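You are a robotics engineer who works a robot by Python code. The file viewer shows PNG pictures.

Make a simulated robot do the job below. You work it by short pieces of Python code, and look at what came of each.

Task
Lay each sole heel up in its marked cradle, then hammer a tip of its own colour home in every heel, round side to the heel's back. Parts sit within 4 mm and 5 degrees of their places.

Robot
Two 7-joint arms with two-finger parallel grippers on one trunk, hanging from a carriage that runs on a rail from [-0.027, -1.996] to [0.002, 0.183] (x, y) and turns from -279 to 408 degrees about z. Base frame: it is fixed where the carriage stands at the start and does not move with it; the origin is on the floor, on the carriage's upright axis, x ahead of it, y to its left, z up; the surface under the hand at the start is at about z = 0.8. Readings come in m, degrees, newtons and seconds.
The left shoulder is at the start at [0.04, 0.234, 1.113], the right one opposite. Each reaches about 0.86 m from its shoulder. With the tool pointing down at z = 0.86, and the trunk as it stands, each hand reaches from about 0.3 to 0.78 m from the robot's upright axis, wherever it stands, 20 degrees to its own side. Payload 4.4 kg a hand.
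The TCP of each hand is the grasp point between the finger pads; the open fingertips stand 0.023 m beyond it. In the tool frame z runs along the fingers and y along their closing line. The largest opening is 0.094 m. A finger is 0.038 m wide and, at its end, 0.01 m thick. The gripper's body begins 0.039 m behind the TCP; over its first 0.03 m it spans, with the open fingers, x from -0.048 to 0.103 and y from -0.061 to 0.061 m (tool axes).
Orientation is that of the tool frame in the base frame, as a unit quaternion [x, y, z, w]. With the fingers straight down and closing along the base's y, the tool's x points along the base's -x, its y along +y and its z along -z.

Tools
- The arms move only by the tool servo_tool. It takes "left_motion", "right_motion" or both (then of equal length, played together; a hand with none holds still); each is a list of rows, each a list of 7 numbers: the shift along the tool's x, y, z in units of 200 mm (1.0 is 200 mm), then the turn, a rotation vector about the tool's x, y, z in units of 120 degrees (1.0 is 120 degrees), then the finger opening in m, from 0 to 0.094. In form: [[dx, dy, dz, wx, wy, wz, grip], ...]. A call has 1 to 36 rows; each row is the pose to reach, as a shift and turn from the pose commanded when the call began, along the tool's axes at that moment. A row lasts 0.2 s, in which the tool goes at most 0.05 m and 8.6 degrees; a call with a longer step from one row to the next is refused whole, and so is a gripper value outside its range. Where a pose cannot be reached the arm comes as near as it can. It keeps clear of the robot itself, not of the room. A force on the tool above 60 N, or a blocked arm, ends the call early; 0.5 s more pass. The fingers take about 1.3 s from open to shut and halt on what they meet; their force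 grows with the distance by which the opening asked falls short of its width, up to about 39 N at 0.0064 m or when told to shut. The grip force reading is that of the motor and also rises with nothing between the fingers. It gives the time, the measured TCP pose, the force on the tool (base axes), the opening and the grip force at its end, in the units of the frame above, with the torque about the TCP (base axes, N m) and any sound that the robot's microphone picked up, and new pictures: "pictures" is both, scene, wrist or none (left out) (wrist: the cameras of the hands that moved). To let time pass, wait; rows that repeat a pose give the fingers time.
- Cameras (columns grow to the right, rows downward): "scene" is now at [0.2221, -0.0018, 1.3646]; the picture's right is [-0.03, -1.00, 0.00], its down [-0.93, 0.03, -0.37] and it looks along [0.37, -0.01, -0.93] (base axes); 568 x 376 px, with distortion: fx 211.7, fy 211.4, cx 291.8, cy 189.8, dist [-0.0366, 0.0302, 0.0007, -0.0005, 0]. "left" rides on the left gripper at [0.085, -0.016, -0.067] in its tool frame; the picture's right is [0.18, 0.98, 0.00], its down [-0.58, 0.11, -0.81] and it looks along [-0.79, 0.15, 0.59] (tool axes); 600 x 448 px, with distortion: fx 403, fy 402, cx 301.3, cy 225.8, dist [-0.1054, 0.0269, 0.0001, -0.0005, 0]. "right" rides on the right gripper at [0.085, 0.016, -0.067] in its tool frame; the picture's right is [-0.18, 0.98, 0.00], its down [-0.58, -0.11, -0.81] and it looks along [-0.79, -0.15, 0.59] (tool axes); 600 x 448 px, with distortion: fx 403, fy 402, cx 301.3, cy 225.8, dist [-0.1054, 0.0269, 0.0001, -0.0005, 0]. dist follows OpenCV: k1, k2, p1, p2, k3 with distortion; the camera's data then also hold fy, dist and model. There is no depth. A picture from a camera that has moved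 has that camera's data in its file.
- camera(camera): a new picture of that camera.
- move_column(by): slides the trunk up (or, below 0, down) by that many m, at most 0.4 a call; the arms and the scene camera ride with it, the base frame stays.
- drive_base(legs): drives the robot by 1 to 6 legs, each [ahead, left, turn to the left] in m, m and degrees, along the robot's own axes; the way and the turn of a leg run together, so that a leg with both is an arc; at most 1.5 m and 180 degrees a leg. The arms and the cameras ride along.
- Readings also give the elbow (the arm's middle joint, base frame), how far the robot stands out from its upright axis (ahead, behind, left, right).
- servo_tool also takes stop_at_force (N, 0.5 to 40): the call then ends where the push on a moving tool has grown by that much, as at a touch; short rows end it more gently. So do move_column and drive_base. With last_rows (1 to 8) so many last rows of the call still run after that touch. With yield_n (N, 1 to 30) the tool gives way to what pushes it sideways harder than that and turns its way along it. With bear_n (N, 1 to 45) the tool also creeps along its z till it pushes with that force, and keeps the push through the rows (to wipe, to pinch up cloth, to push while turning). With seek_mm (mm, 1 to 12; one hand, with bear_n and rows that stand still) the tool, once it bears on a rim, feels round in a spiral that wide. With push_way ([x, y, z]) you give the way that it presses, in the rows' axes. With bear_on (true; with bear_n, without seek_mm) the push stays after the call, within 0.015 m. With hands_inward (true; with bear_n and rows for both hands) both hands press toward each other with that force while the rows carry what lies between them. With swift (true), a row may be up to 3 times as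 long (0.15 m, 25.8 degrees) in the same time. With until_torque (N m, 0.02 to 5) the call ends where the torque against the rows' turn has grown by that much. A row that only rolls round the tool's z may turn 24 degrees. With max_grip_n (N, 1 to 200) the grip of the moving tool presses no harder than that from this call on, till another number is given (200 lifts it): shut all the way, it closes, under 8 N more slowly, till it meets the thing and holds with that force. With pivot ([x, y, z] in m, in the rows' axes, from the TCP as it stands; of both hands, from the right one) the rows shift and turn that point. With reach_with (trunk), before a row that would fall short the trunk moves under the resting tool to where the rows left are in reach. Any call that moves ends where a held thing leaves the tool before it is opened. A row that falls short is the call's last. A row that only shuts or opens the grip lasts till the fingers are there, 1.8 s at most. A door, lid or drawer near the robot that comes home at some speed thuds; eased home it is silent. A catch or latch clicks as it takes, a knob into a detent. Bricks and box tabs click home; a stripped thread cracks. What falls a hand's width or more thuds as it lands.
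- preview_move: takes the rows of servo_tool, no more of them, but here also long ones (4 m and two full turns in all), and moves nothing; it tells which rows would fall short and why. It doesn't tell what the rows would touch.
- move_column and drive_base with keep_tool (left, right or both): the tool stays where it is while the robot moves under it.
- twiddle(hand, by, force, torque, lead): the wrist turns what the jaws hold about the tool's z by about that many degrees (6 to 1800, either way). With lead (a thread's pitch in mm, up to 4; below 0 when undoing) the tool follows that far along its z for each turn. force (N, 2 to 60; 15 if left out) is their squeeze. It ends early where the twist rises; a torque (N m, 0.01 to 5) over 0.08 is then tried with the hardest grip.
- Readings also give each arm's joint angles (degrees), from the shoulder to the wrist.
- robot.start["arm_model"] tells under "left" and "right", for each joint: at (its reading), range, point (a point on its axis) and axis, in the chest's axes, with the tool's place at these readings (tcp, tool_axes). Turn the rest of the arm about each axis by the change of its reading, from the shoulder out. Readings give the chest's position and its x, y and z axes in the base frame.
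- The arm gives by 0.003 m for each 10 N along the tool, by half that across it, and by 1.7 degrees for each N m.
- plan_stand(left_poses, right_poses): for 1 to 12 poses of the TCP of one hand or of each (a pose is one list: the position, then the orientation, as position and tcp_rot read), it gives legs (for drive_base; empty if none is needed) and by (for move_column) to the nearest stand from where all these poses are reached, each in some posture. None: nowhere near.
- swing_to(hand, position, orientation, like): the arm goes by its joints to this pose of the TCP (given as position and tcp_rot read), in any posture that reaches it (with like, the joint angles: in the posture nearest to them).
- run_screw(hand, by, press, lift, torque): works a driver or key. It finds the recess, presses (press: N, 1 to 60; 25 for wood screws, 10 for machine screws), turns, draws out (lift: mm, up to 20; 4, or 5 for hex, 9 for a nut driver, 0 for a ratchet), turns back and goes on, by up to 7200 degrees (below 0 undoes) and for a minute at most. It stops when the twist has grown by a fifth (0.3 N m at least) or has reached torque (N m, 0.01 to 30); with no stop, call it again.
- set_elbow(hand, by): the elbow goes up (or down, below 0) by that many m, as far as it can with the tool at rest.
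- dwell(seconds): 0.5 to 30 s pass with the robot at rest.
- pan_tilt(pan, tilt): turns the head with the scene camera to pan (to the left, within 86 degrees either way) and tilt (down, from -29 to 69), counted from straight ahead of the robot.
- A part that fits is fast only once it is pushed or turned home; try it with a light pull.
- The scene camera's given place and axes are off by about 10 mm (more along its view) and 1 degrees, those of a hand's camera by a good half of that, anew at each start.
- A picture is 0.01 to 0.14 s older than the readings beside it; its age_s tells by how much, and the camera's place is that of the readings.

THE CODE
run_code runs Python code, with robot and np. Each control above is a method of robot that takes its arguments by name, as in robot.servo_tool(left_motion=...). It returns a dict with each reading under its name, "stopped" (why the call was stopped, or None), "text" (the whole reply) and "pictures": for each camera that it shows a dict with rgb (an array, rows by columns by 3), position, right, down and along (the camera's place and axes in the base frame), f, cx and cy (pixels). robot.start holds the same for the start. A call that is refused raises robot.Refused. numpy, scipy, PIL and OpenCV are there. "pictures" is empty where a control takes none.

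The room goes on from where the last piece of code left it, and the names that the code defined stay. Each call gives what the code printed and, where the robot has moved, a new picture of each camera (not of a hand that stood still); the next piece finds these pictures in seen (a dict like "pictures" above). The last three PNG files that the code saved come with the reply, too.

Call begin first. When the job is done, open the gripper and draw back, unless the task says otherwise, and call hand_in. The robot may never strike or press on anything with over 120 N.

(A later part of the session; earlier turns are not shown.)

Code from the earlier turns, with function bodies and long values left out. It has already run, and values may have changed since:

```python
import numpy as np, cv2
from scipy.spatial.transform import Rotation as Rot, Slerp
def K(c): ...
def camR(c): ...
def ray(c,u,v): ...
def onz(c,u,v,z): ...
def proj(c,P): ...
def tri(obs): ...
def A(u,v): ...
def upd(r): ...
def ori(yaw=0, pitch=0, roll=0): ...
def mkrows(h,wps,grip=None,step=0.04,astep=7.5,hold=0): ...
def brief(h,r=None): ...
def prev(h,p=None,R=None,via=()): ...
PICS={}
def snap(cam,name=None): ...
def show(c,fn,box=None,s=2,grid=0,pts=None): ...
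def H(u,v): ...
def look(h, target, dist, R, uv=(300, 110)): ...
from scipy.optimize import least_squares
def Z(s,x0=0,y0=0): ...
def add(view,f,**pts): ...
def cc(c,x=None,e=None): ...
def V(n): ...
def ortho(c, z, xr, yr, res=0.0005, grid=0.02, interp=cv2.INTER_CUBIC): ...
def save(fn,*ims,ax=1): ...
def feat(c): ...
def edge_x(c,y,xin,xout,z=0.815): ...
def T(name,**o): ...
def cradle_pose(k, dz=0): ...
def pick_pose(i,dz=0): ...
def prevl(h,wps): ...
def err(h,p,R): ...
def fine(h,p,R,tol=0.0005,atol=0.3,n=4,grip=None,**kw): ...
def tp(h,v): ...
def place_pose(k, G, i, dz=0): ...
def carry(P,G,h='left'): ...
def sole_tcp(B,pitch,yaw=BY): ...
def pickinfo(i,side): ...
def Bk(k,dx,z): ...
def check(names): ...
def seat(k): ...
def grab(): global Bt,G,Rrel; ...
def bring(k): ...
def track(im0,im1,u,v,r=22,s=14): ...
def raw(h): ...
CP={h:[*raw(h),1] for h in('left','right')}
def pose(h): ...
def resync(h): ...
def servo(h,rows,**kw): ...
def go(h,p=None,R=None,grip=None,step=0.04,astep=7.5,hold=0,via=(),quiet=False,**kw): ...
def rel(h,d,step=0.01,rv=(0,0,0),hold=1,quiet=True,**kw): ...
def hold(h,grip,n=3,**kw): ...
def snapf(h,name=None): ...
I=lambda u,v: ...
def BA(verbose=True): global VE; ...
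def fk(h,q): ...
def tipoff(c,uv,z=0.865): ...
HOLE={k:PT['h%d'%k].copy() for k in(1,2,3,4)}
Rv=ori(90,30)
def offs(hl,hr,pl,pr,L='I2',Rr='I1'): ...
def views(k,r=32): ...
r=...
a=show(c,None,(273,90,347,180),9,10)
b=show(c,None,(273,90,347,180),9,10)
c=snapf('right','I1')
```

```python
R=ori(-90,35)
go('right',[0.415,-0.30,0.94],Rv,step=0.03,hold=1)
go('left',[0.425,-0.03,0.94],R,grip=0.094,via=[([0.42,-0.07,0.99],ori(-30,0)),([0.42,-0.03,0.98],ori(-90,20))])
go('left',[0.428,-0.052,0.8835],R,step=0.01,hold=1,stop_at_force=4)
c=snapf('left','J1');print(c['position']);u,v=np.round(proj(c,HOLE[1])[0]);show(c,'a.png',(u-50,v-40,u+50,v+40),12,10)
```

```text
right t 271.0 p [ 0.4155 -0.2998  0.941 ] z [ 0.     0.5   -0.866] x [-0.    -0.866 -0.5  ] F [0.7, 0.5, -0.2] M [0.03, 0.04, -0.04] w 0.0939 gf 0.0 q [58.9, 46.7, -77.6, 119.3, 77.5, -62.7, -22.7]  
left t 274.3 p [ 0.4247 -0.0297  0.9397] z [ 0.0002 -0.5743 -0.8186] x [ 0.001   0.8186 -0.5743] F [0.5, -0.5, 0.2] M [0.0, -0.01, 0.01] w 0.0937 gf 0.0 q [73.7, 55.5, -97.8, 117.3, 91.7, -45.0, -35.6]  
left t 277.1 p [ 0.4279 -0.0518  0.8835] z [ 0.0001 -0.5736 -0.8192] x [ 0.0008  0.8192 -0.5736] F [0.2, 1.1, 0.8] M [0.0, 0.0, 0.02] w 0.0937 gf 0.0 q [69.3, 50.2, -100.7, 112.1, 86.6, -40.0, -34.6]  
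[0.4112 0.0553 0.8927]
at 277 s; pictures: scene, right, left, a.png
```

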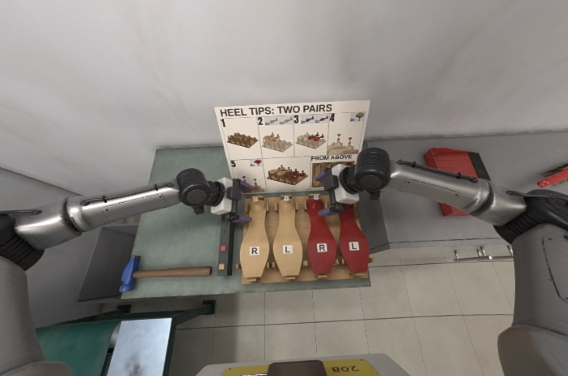

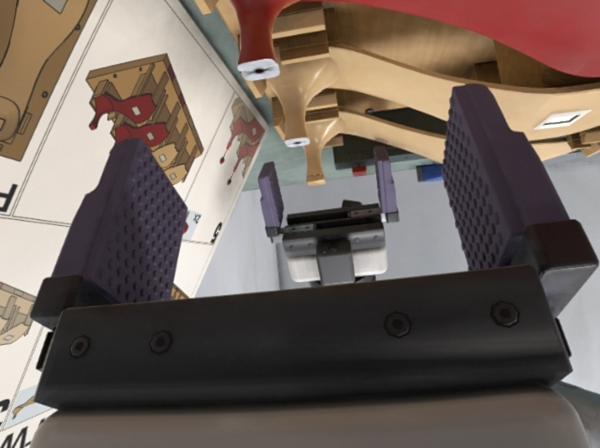

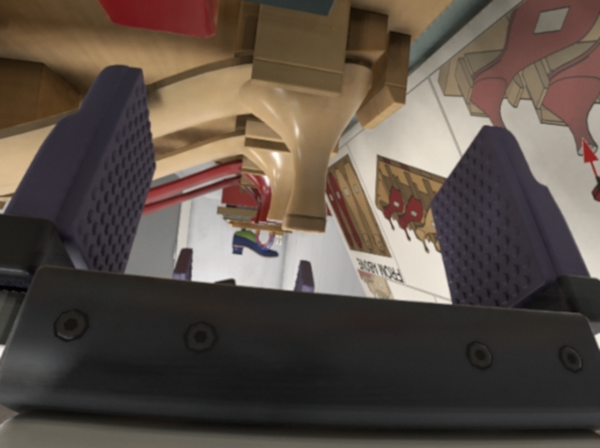

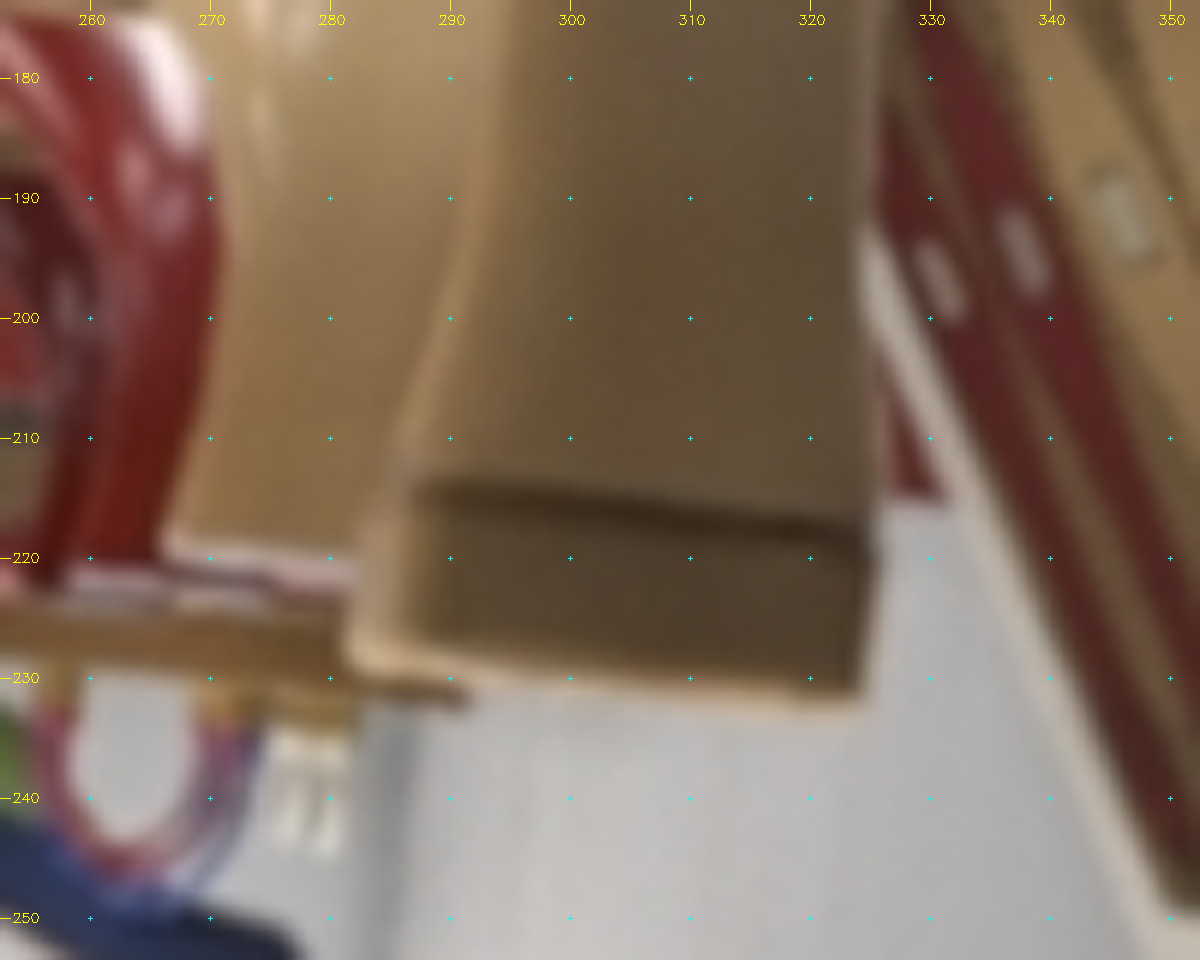

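```python
R=ori(-90,39)
go('left',[0.445,-0.05,0.8835],R,step=0.005,astep=1.5,hold=1,stop_at_force=4)
c=snapf('left','J1');print(c['position']);u,v=np.round(proj(c,HOLE[1])[0]);show(c,'a.png',(u-50,v-40,u+50,v+40),12,10)
```

```text
left t 278.3 p [ 0.4451 -0.0498  0.8836] z [-0.0005 -0.6288 -0.7775] x [-0.0002  0.7775 -0.6288] F [0.1, -1.0, 0.0] M [0.02, 0.02, -0.02] w 0.0937 gf 0.1 q [67.6, 50.1, -98.2, 108.2, 94.6, -38.7, -43.4]  
[0.4284 0.0576 0.8854]
at 278 s; pictures: scene, left, a.png
```

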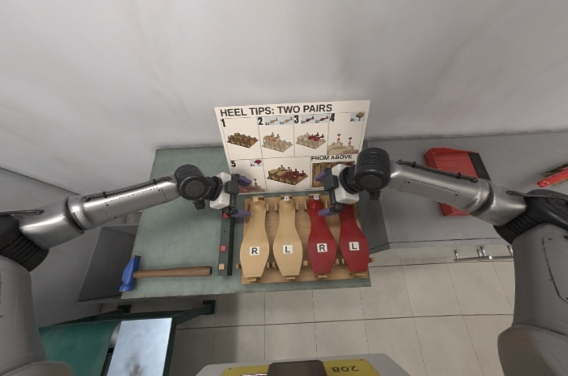

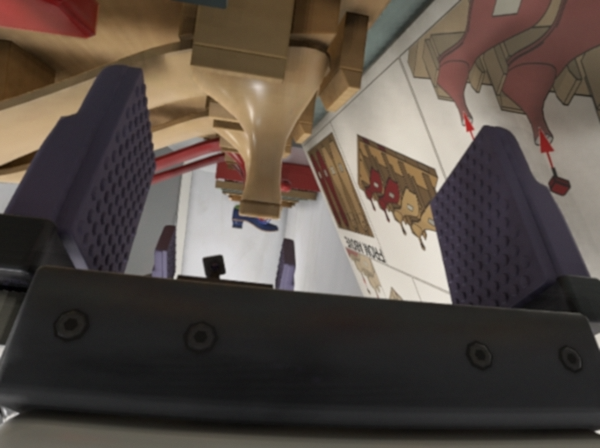

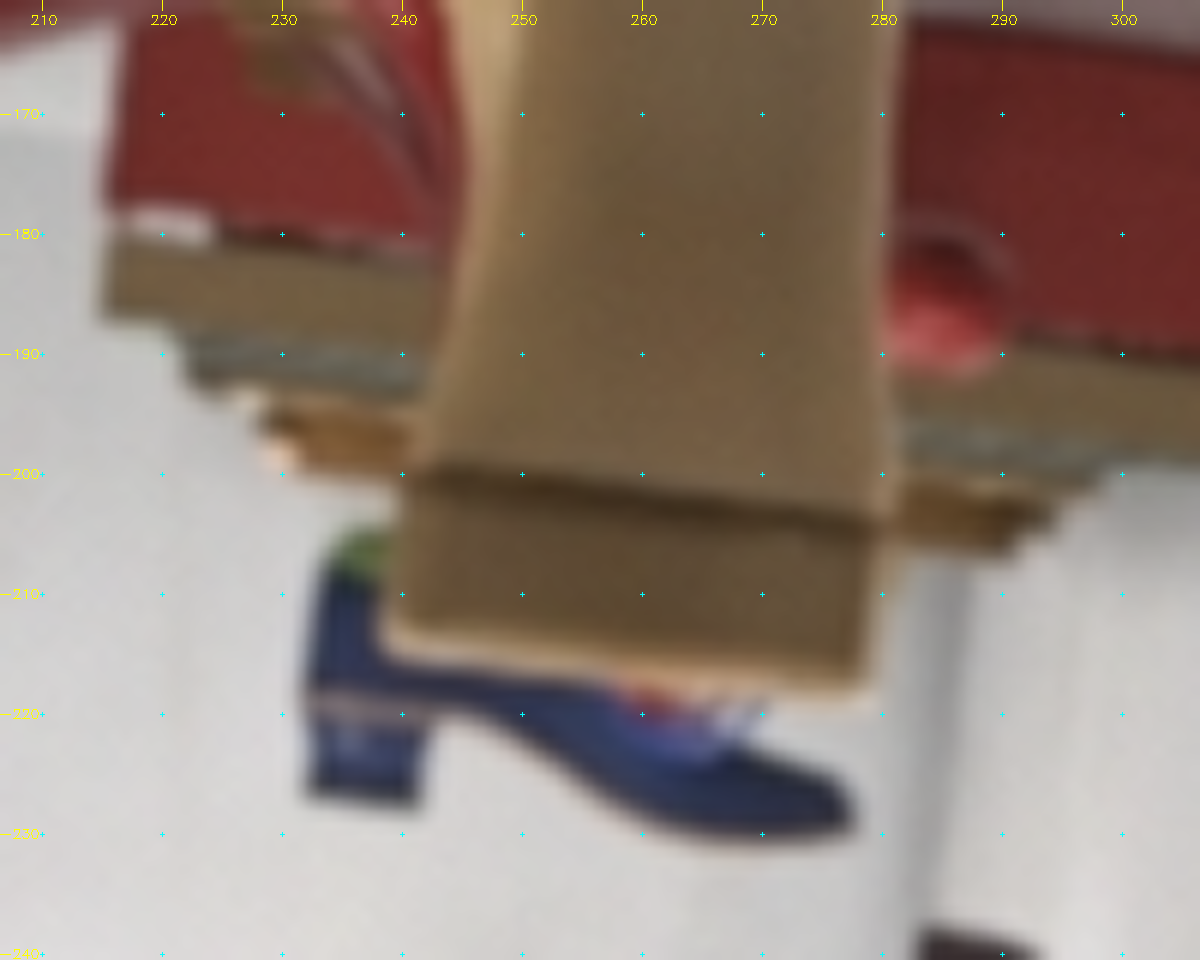

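```python
go('left',[0.42,0.0,0.96],ori(-90,25),via=[([0.44,-0.03,0.92],ori(-90,36))],step=0.02)
go('left',[0.36,0.02,0.97],ori(-1,0),grip=0.034)
def column(by):
    r=upd(robot.move_column(by=by)); print(r['chest position'],r['stopped'])
    for h in CP: resync(h)
column(0.07)
Rg=ori(-1,0); pg=np.array([0.2455,0.0068,0.8825])
prevl('left',[(pg+[0,0,0.08],Rg),(pg,Rg),(HOLE[2]+[0,0,0.1],Rg),(HOLE[2]+[0,0,0.02],Rg)])
go('left',pg+[0,0,0.07],Rg,step=0.025,hold=1)
go('left',pg+[0,0,0.035],Rg,step=0.01,hold=1)
go('left',pg+[0,0,0.016],Rg,step=0.005,hold=1,stop_at_force=4)
c=snapf('left','T5b');show(c,'a.png',(190,40,410,260),5,20,pts=proj(c,[[pg[0],pg[1],0.865],tp('left',[0,0,0.023])]))
```

```text
left t 280.0 p [ 0.4203 -0.0002  0.9602] z [ 0.0008 -0.4213 -0.9069] x [-0.0013  0.9069 -0.4213] F [-0.2, -0.9, 0.5] M [0.03, 0.01, -0.03] w 0.0937 gf 0.0 q [80.7, 57.5, -100.2, 121.0, 88.3, -55.1, -29.1]  
left t 282.9 p [0.3591 0.0197 0.9704] z [ 0.0007 -0.0007 -1.    ] x [-0.9999  0.0163 -0.0007] F [1.1, 0.1, 1.2] M [-0.01, -0.01, 0.01] w 0.0343 gf 0.1 q [82.3, 54.8, -100.2, 134.0, 75.1, -81.3, 80.0]  
[-0.0028, -0.1905, 1.2983] None
left left hand would fall short: row 1 (row 1: joint 4 at its end (1 is at the shoulder); short by 0.019 m and 0.0 degrees; another posture of the arm reaches the last pose; with reach_with the robot looks for a place from which the rows are in reach)
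left t 285.9 p [0.2457 0.0064 0.9539] z [ 0.002 -0.001 -1.   ] x [-0.9998  0.0177 -0.002 ] F [-0.2, -0.2, 0.0] M [0.01, 0.02, 0.07] w 0.0343 gf 0.0 q [67.8, 52.9, -110.9, 144.3, 50.1, -80.0, 96.7]  
left t 287.1 p [0.2455 0.0072 0.9171] z [-0.0006  0.002  -1.    ] x [-0.9998  0.0183  0.0007] F [-0.1, -1.1, -1.4] M [0.02, -0.01, 0.04] w 0.0343 gf 0.0 q [63.4, 51.8, -112.5, 139.6, 45.3, -77.4, 95.6]  
left t 288.4 p [0.2452 0.0072 0.8983] z [-0.0005  0.001  -1.    ] x [-0.9998  0.0176  0.0005] F [0.2, 0.5, -0.5] M [0.04, -0.01, 0.0] w 0.0343 gf 0.0 q [61.1, 51.2, -113.1, 137.1, 42.9, -75.9, 95.3]
at 288 s; pictures: scene, right, left, a.png
```

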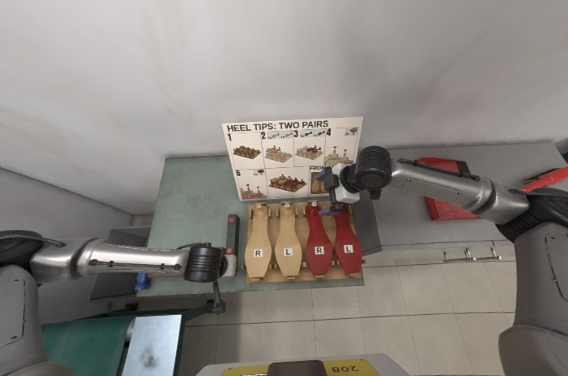

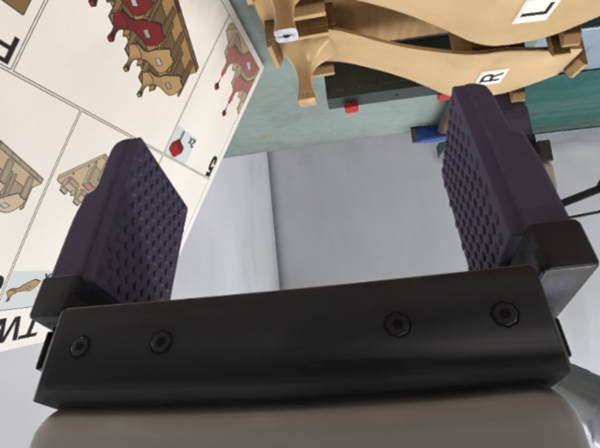

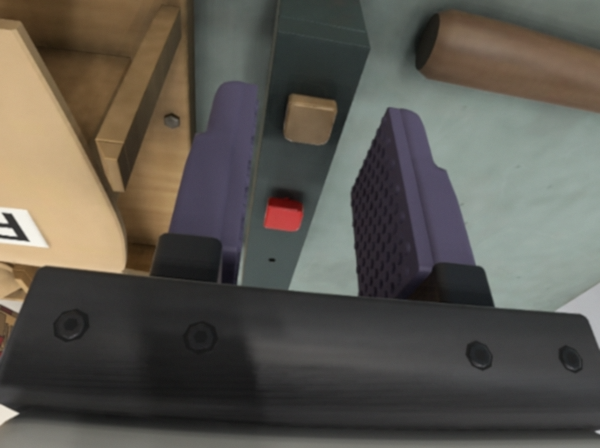

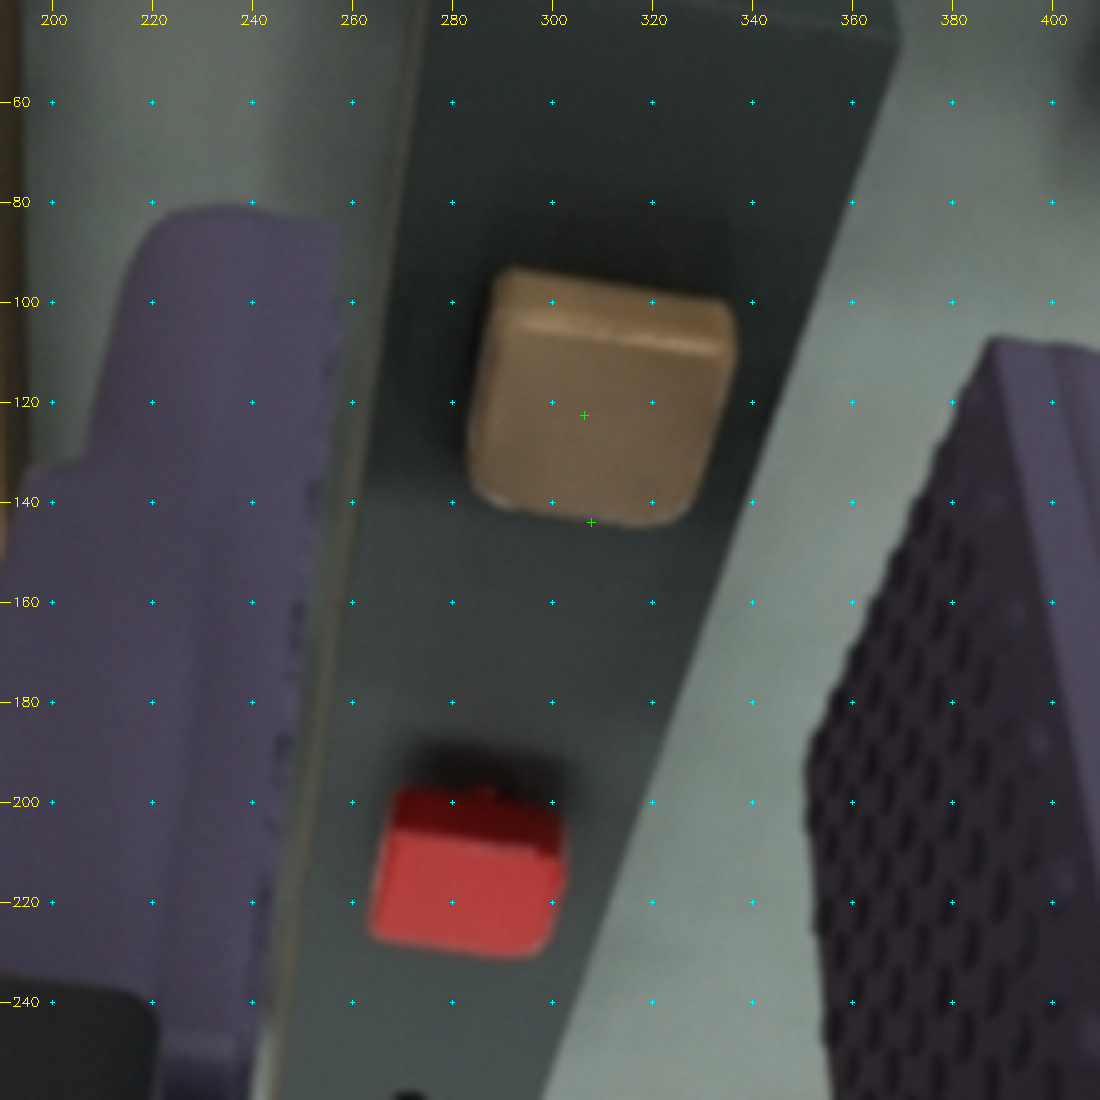

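```python
def toolray(c,u,v,h='left'):
    o,d=ray(c,u,v); p,R=pose(h); return R.inv().apply(o-p),R.inv().apply(d)
def intool(c,u,v,z,h='left'):
    o,d=toolray(c,u,v,h); return o+d*(z-o[2])/d[2]
for a,b in [((257,84),(387.5,107)),((295,90.5),(352.5,100.5)),((141,68),(484,125.5)),((185,74),(451,118))]:
    A_,B_=intool(c,*a,0.023),intool(c,*b,0.023); print(A_*1000,B_*1000,(A_+B_)*500)
print('held',intool(c,312.5,152,0.0175)*1000,'first grasp',intool(c,304.3,156,0.0162)*1000)
print('now',intool(c,308.8,125.5,pose('left')[0][2]-0.865)*1000)
```

```text
[ 18.4017 -17.3659  23.    ] [17.9959 19.0163 23.    ] [18.1988  0.8252 23.    ]
[18.2527 -7.1481 23.    ] [18.121   8.8475 23.    ] [18.1868  0.8497 23.    ]
[ 18.1349 -47.528   23.    ] [17.8027 49.2755 23.    ] [17.9688  0.8737 23.    ]
[ 18.1776 -36.1921  23.    ] [18.2058 38.3215 23.    ] [18.1917  1.0647 23.    ]
held [ 2.137   0.9637 17.5   ] first grasp [ 1.3233 -1.3143 16.2   ]
now [-1.2758  0.6121 33.3   ]
at 288 s; pictures: none, as the robot has not moved
```

```python
def headpts(round_dir=0):
    pts=[]
    for cx,cy,r,a0 in [(1,1,.004,0),(-1,1,.0015,90),(-1,-1,.0015,180),(1,-1,.004,270)]:
        for a in np.radians(np.linspace(a0,a0+90,6)):
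            pts.append([cx*(.0075-r)+r*np.cos(a),cy*(.0075-r)+r*np.sin(a)])
    pts=np.array(pts); P=np.r_[np.c_[pts,np.full(len(pts),-0.0005)],np.c_[pts,np.full(len(pts),-0.005)]]
    return Rot.from_euler('z',round_dir,degrees=True).apply(P)
def findtip(c,guess,round_dir=0):
    im=c['rgb'].astype(float); f=cv2.GaussianBlur(im[...,0]-im[...,2],(0,0),0.6)
    u,v=np.round(proj(c,np.array(guess)-[0,0,0.0025])[0]).astype(int)
    hi=np.percentile(f[v-10:v+10,u-10:u+10],20); m=(f>hi*0.5).astype('u1'); n,lab=cv2.connectedComponents(m); M=lab==lab[v,u]
    ys,xs=np.nonzero(M); cen=np.array([xs.mean(),ys.mean()]); P=np.array(guess,float); HP=headpts(round_dir)
    for i in range(4):
        hull=cv2.convexHull(proj(c,P+HP).astype('f4')); mo=cv2.moments(hull); mc=np.array([mo['m10'],mo['m01']])/mo['m00']
        P=onz(c,*(proj(c,P)[0]+cen-mc),P[2])
    return P,len(xs)/mo['m00'],hull[:,0]
def centre(h,guess,round_dir,y0,tol=0.00035,n=6):
    for i in range(n):
        c=snapf(h); P,q,hull=findtip(c,guess,round_dir); p,R=pose(h); t=R.inv().apply(P-p); print('tip in tool',np.round(t*1000,2),'area',round(q,2))
        e=t[1]-y0
        if abs(e)<tol or not 0.85<q<1.2: break
        rel(h,R.apply([0,e*0.8,0]),step=0.001,hold=1); guess=P
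    return c,P,hull
c=snapf('left');P,q,hull=findtip(c,[0.2465,0.0075,0.865]);print(P,q)
go('left',[P[0],P[1]-0.00085,0.8828],Rg,step=0.003,hold=2,stop_at_force=4)
c,P,hull=centre('left',P,0,0.00085)
show(c,'a.png',(240,90,380,220),7,20,pts=hull)
```

```text
[0.2465 0.0078 0.865 ] 1.0629001302898882
left t 290.2 p [0.2468 0.0071 0.8827] z [-0.0004  0.0008 -1.    ] x [-0.9998  0.0176  0.0004] F [0.7, 0.8, -0.3] M [-0.03, 0.0, 0.0] w 0.0343 gf 0.0 q [60.3, 50.3, -114.2, 134.4, 41.6, -73.9, 95.0]  
tip in tool [ 1.63  0.69 17.74] area 1.05
at 290 s; pictures: scene, left, a.png
```

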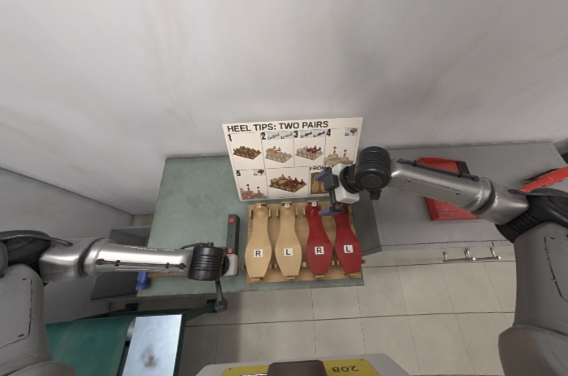

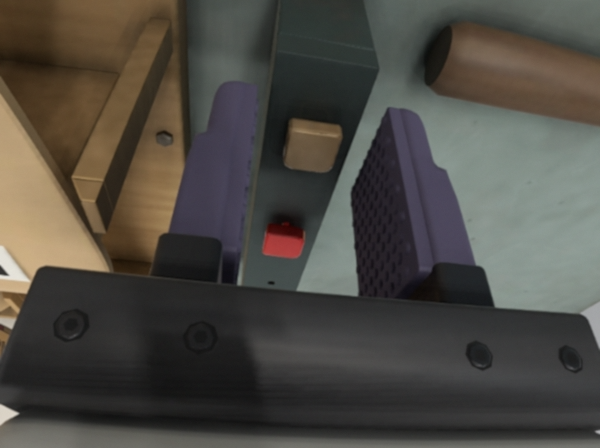

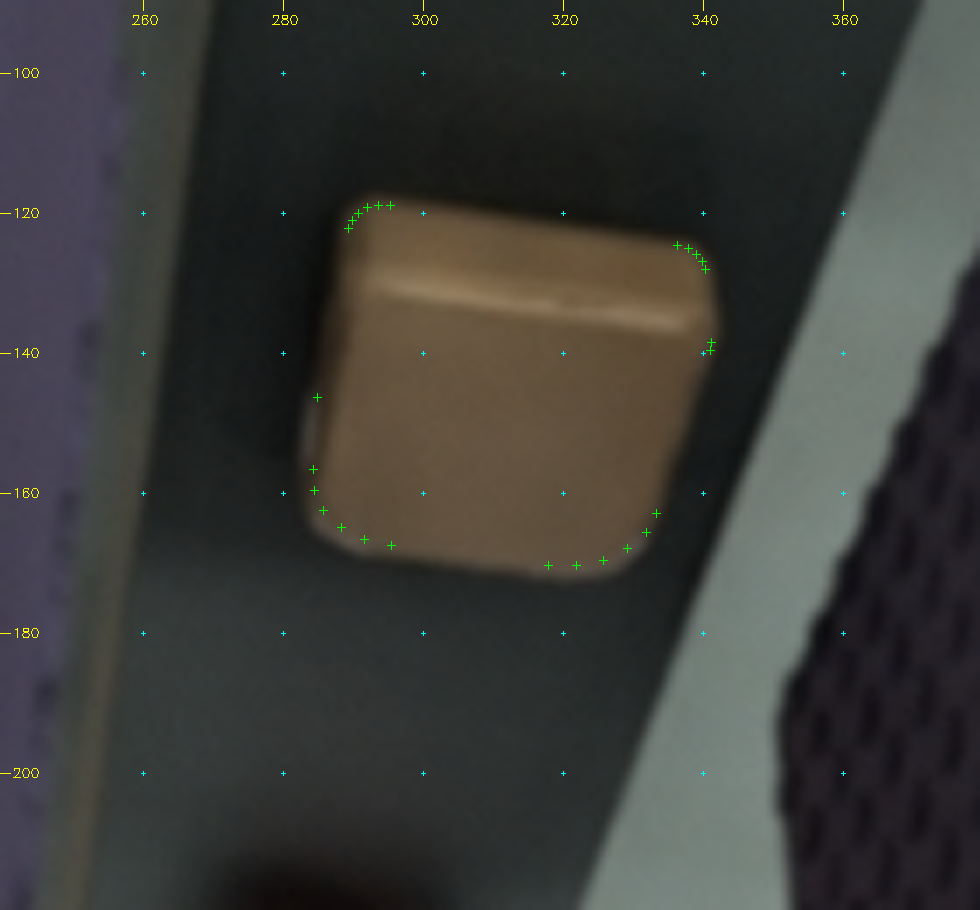

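```python
rel('left',[0,0,-0.001],step=0.001)
c,P,hull=centre('left',P,0,0.00085)
hold('left',0.0,8,max_grip_n=25)
rel('left',[0,0,0.02],step=0.002,quiet=False)
hold('left',0.0,3,max_grip_n=200)
go('left',[0.33,0.05,0.935],Rg,via=[(pose('left')[0]+[0,0,0.028],Rg)],step=0.02,hold=1)
def showheld(c,fn='a.png'):
    show(c,fn,(260,80,370,190),9,10,pts=proj(c,[tp('left',[x+0.001,y+0.00085,z]) for x,y,z in [(0,0,0.036),(0.0075,0.0075,0.022),(0.0075,-0.0075,0.022),(0.0075,0,0.022),(0.0075,0.0075,0.017),(0.0075,-0.0075,0.017),(-0.0075,0.0075,0.017),(-0.0075,-0.0075,0.017)]]))
c=snapf('left','T8b');showheld(c)
```

```text
tip in tool [ 1.84  0.67 16.64] area 1.04
left t 293.7 p [0.2469 0.0069 0.8816] z [-0.0007  0.0013 -1.    ] x [-0.9998  0.0176  0.0007] F [-0.3, 0.2, -0.3] M [0.01, -0.04, 0.01] w 0.014 gf 22.2 q [60.1, 50.3, -114.3, 134.3, 41.5, -73.8, 95.0]  
left t 296.2 p [0.2471 0.0067 0.9017] z [-0.0008  0.0017 -1.    ] x [-0.9998  0.0177  0.0009] F [-0.5, 0.1, 0.0] M [0.01, 0.02, 0.0] w 0.014 gf 21.8 q [61.7, 51.0, -113.1, 137.3, 43.5, -76.0, 95.3]  
left t 296.9 p [0.2471 0.0067 0.9017] z [-0.0008  0.0017 -1.    ] x [-0.9998  0.0177  0.0009] F [0.4, 0.1, -0.9] M [0.0, -0.02, 0.01] w 0.0139 gf 38.6 q [61.7, 51.1, -113.1, 137.2, 43.5, -76.0, 95.3]  
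left t 299.0 p [0.3295 0.0505 0.9348] z [-0.0007  0.0013 -1.    ] x [-0.9998  0.0176  0.0007] F [0.0, 0.1, 0.8] M [0.02, -0.02, 0.02] w 0.0139 gf 38.9 q [70.8, 57.9, -108.7, 130.2, 58.2, -71.6, 78.6]
at 299 s; pictures: scene, left, a.png
```

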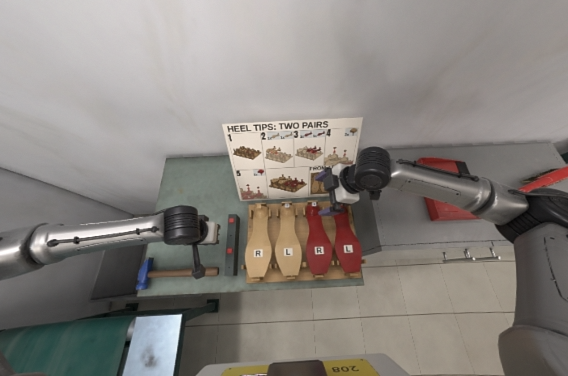

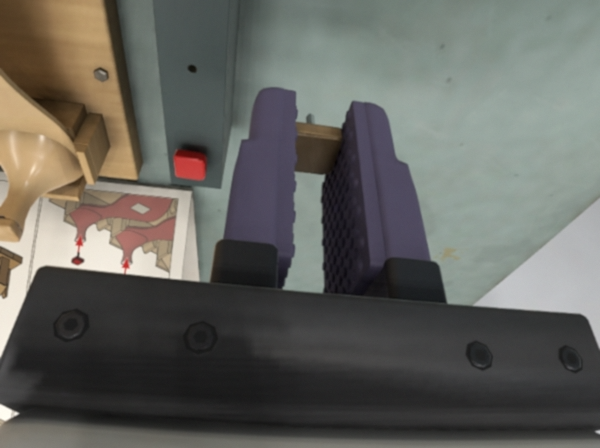

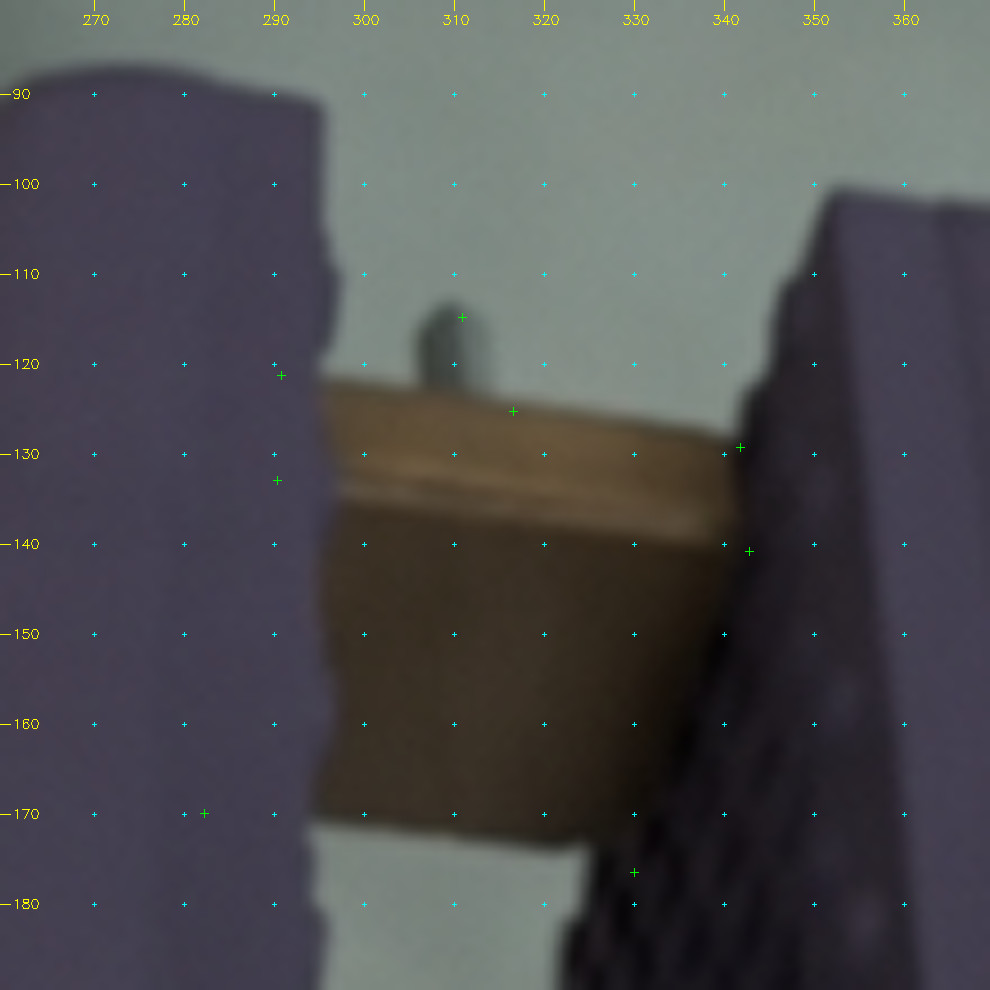

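```python
Ri=ori(-1.2,0,0.5); PIN=np.array([0.001,0.0,0.0365])
go('right',[0.415,-0.30,0.935],Rv,step=0.02,hold=1)
go('left',HOLE[2]+[0,0,0.02]-Ri.apply(PIN),Ri,via=[([0.36,0.04,0.975],Rg),([0.43,-0.18,0.975],Ri)],step=0.025,hold=1)
rel('left',[0,0,-0.014],step=0.003,quiet=False)
views(2)
```

```text
right t 300.2 p [ 0.4163 -0.301   0.9344] z [ 0.     0.5   -0.866] x [ 0.    -0.866 -0.5  ] F [1.0, 0.8, 0.0] M [0.0, 0.01, -0.04] w 0.0939 gf 0.1 q [52.7, 44.9, -81.4, 112.5, 72.4, -56.0, -27.7]  
left t 303.6 p [ 0.432  -0.1868  0.941 ] z [-0.0012  0.0072 -1.    ] x [-0.9998  0.02    0.0013] F [0.2, -0.2, 0.0] M [0.02, 0.0, 0.0] w 0.0139 gf 38.5 q [73.1, 17.7, -101.6, 100.9, 70.7, -77.5, 86.1]  
left t 305.0 p [ 0.4321 -0.1866  0.927 ] z [-0.0014  0.0064 -1.    ] x [-0.9998  0.019   0.0015] F [0.1, 0.5, -1.5] M [-0.04, 0.01, 0.03] w 0.0139 gf 38.8 q [71.8, 17.2, -102.1, 99.3, 69.6, -76.5, 85.5]
at 305 s; pictures: scene, right, left, a.png
```

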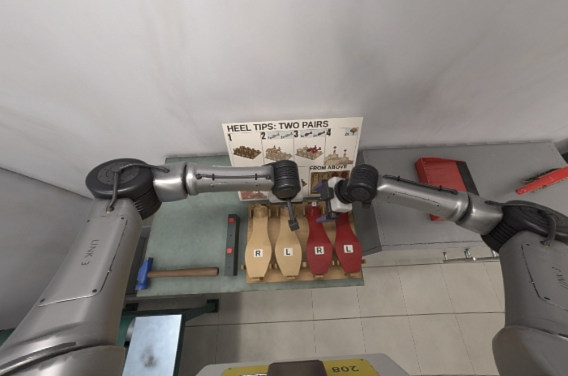

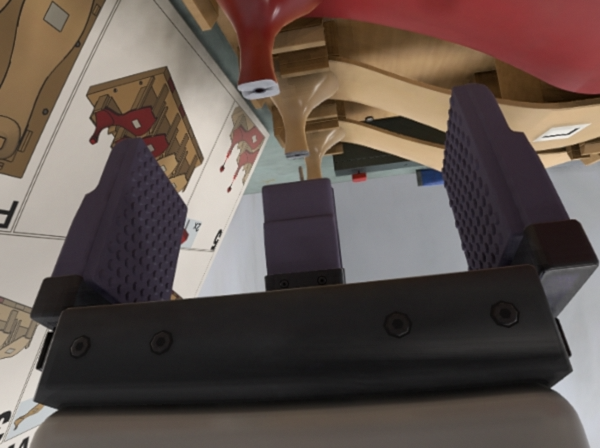

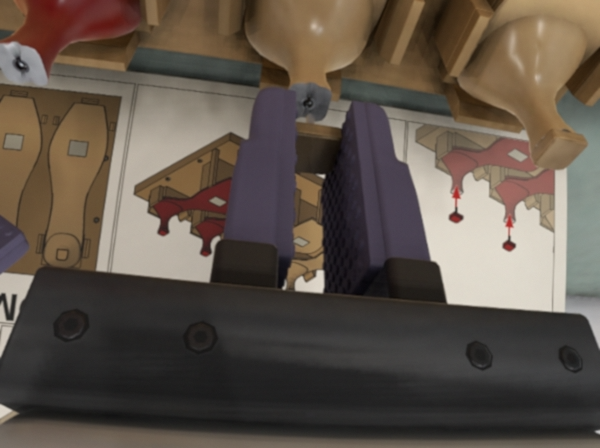

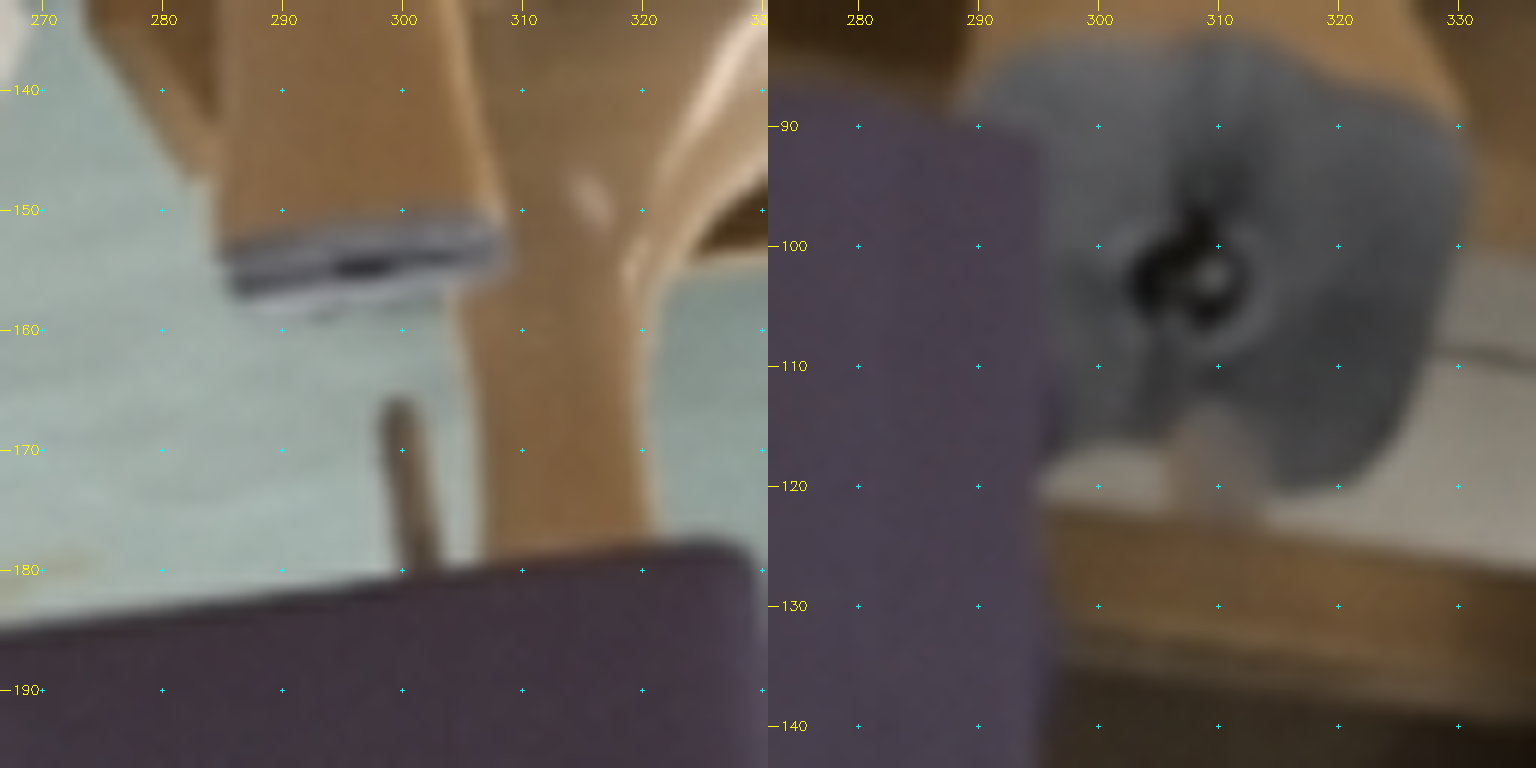

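```python
def offs(k,hl,hr,pl,pr):
    cl,cr=cc(PICS['I2']),cc(PICS['I1']); h=HOLE[k]
    def f(d): 
        a=proj(cl,[h-d,h]);b=proj(cr,[h-d,h])
        return np.r_[(a[0]-a[1]-(np.array(pl)-hl))*[1,0.15],b[0]-b[1]-(np.array(pr)-hr)]
    s=least_squares(f,np.zeros(3),x_scale=1e-3); print('hole-pin mm',np.round(s.x*1000,2),np.round(s.fun,2)); return s.x
d=offs(2,(307.5,103),(296.7,154.7),(310,114.5),(299.6,165.7))
rel('left',d+[0,0,0.0015],step=0.001,quiet=False,hold=2)
views(2)
```

```text
hole-pin mm [ 0.96 -0.6  -6.81] [ 0.   -0.09 -0.02  0.02]
left t 306.7 p [ 0.4334 -0.1872  0.9218] z [-0.0015  0.0059 -1.    ] x [-0.9998  0.0184  0.0016] F [0.4, 0.4, 0.4] M [-0.01, 0.0, 0.0] w 0.0139 gf 38.9 q [71.8, 16.8, -102.9, 98.2, 69.6, -75.4, 85.2]
at 307 s; pictures: scene, left, a.png
```

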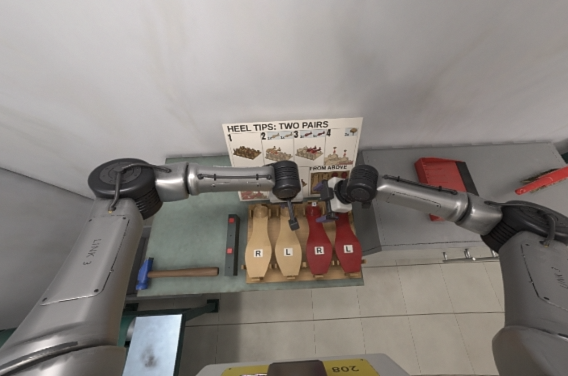

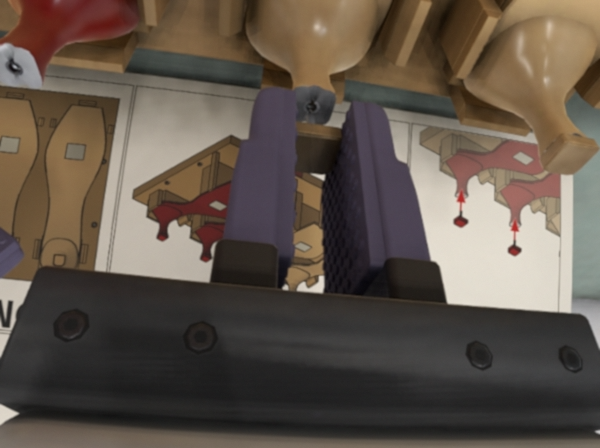

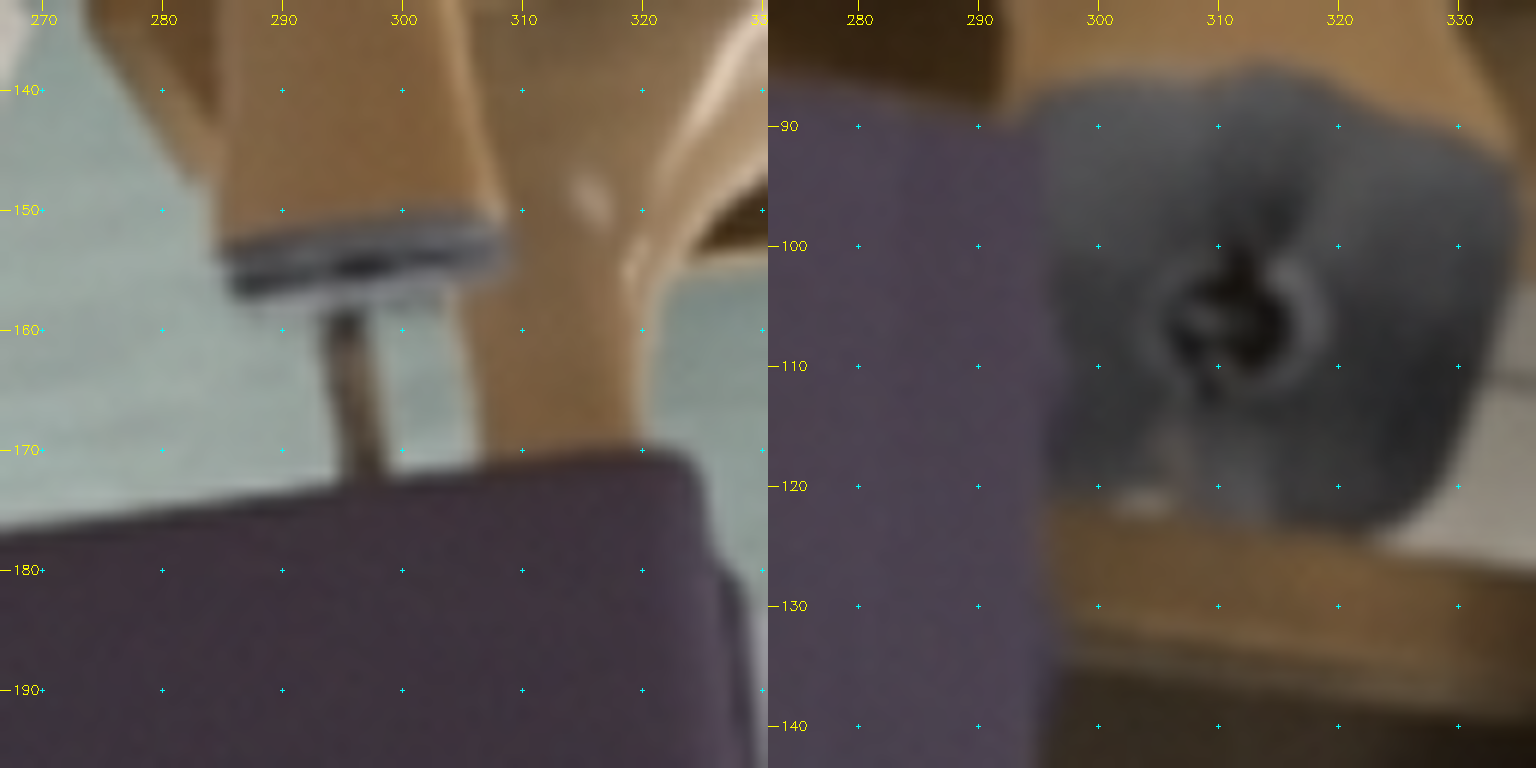

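```python
d=offs(2,(311,106.5),(296.7,154.7),(310,114.5),(295,157.8))
rel('left',[d[0]*0.7,d[1]*0.7,-0.0005],step=0.001,hold=1)
r=rel('left',[0,0,-0.0035],step=0.0005,quiet=False,hold=3,stop_at_force=4)
views(2)
```

```text
hole-pin mm [-1.22  0.12 -1.81] [ 0.   -0.23 -0.04  0.05]
left t 309.4 p [ 0.4325 -0.1869  0.9181] z [-0.0016  0.0054 -1.    ] x [-0.9998  0.0177  0.0017] F [0.8, -0.6, -0.4] M [-0.02, -0.03, 0.03] w 0.0139 gf 39.2 q [71.4, 16.8, -103.1, 98.1, 69.2, -75.2, 85.3]
at 309 s; pictures: scene, left, a.png
```

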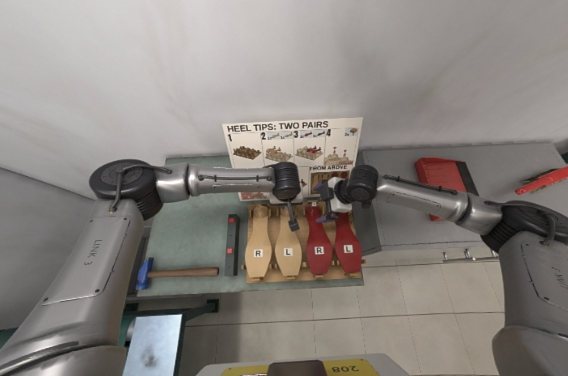

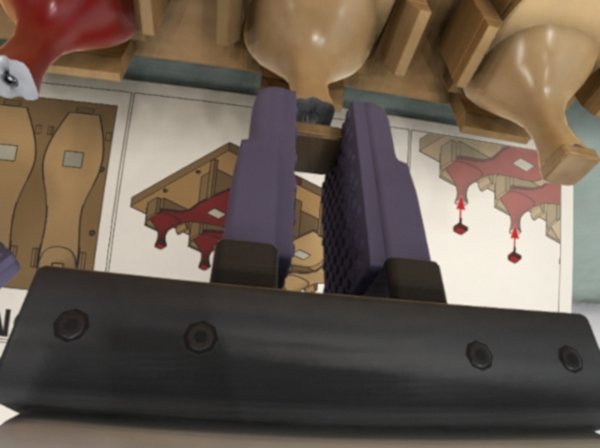

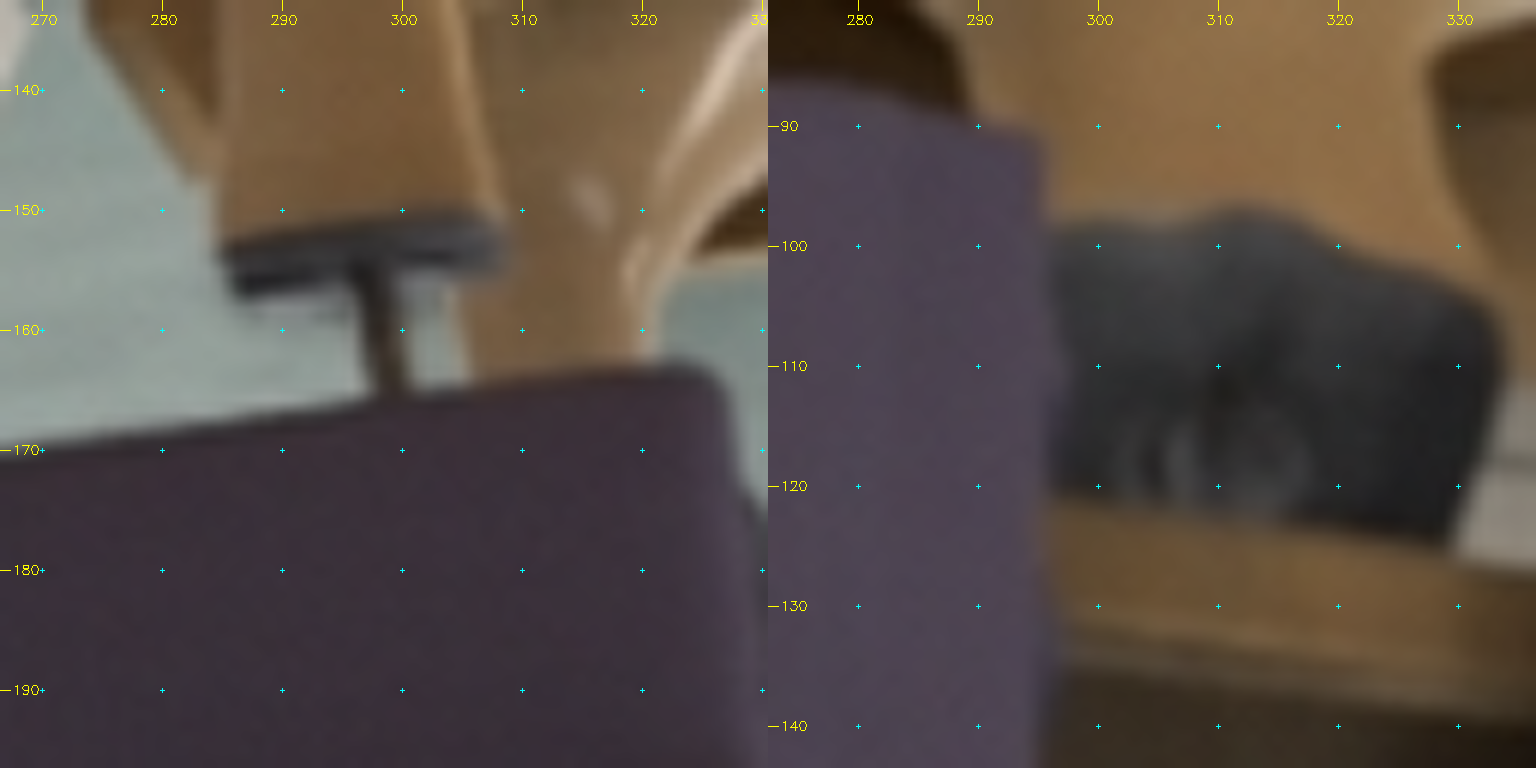

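```python
r=rel('left',[0,0,-0.008],step=0.0007,quiet=False,hold=3,stop_at_force=5)
for i in range(6):
    r=rel('left',[0,0,-0.001],step=0.0005,quiet=False,hold=4)
    if r['left_ft_force'][2]>3.5: break
c=snapf('left');a=show(c,None,(280,85,350,180),8,10)
r=rel('left',[0,0,0.004],step=0.001,quiet=False,hold=4)
c=snapf('left');b=show(c,None,(280,85,350,180),8,10);save('b.png',a,b)
```

```text
left t 312.6 p [ 0.4325 -0.1868  0.9101] z [-0.0017  0.0052 -1.    ] x [-0.9998  0.0174  0.0018] F [0.3, 0.0, -0.1] M [0.01, -0.02, 0.0] w 0.0139 gf 39.0 q [70.7, 16.7, -103.4, 97.3, 68.5, -74.7, 84.9]  
left t 314.1 p [ 0.4325 -0.1868  0.9091] z [-0.0017  0.0052 -1.    ] x [-0.9998  0.0174  0.0018] F [-0.7, 0.1, 0.4] M [0.01, 0.03, 0.04] w 0.0139 gf 38.8 q [70.7, 16.7, -103.4, 97.3, 68.5, -74.7, 84.9]  
left t 315.6 p [ 0.4325 -0.1868  0.9083] z [-0.0017  0.005  -1.    ] x [-0.9998  0.0172  0.0018] F [-0.7, -1.2, 1.7] M [0.01, -0.01, 0.0] w 0.0139 gf 39.2 q [70.4, 16.6, -103.4, 97.0, 68.3, -74.5, 84.8]  
left t 317.1 p [ 0.4326 -0.187   0.9075] z [-0.0018  0.0052 -1.    ] x [-0.9999  0.0171  0.0018] F [0.5, 1.2, 0.6] M [0.07, -0.03, 0.01] w 0.0139 gf 39.1 q [70.4, 16.4, -103.4, 96.9, 68.4, -74.6, 84.9]  
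left t 318.6 p [ 0.4326 -0.187   0.9065] z [-0.0018  0.0052 -1.    ] x [-0.9999  0.0171  0.0018] F [-0.2, 0.1, 2.2] M [0.04, 0.03, 0.02] w 0.0139 gf 39.1 q [70.4, 16.4, -103.4, 96.9, 68.4, -74.6, 84.9]  
left t 320.1 p [ 0.4326 -0.187   0.9055] z [-0.0018  0.0052 -1.    ] x [-0.9999  0.0171  0.0018] F [0.1, -0.1, 5.3] M [0.04, 0.04, 0.0] w 0.0139 gf 39.3 q [70.4, 16.5, -103.4, 97.0, 68.3, -74.5, 84.8]  
left t 322.0 p [ 0.4327 -0.1868  0.9094] z [-0.0018  0.0047 -1.    ] x [-0.9999  0.0172  0.0019] F [0.3, -0.2, -0.7] M [0.0, 0.01, -0.01] w 0.0139 gf 38.8 q [70.5, 16.7, -103.3, 97.1, 68.4, -74.7, 84.8]
at 322 s; pictures: scene, left, b.png
```

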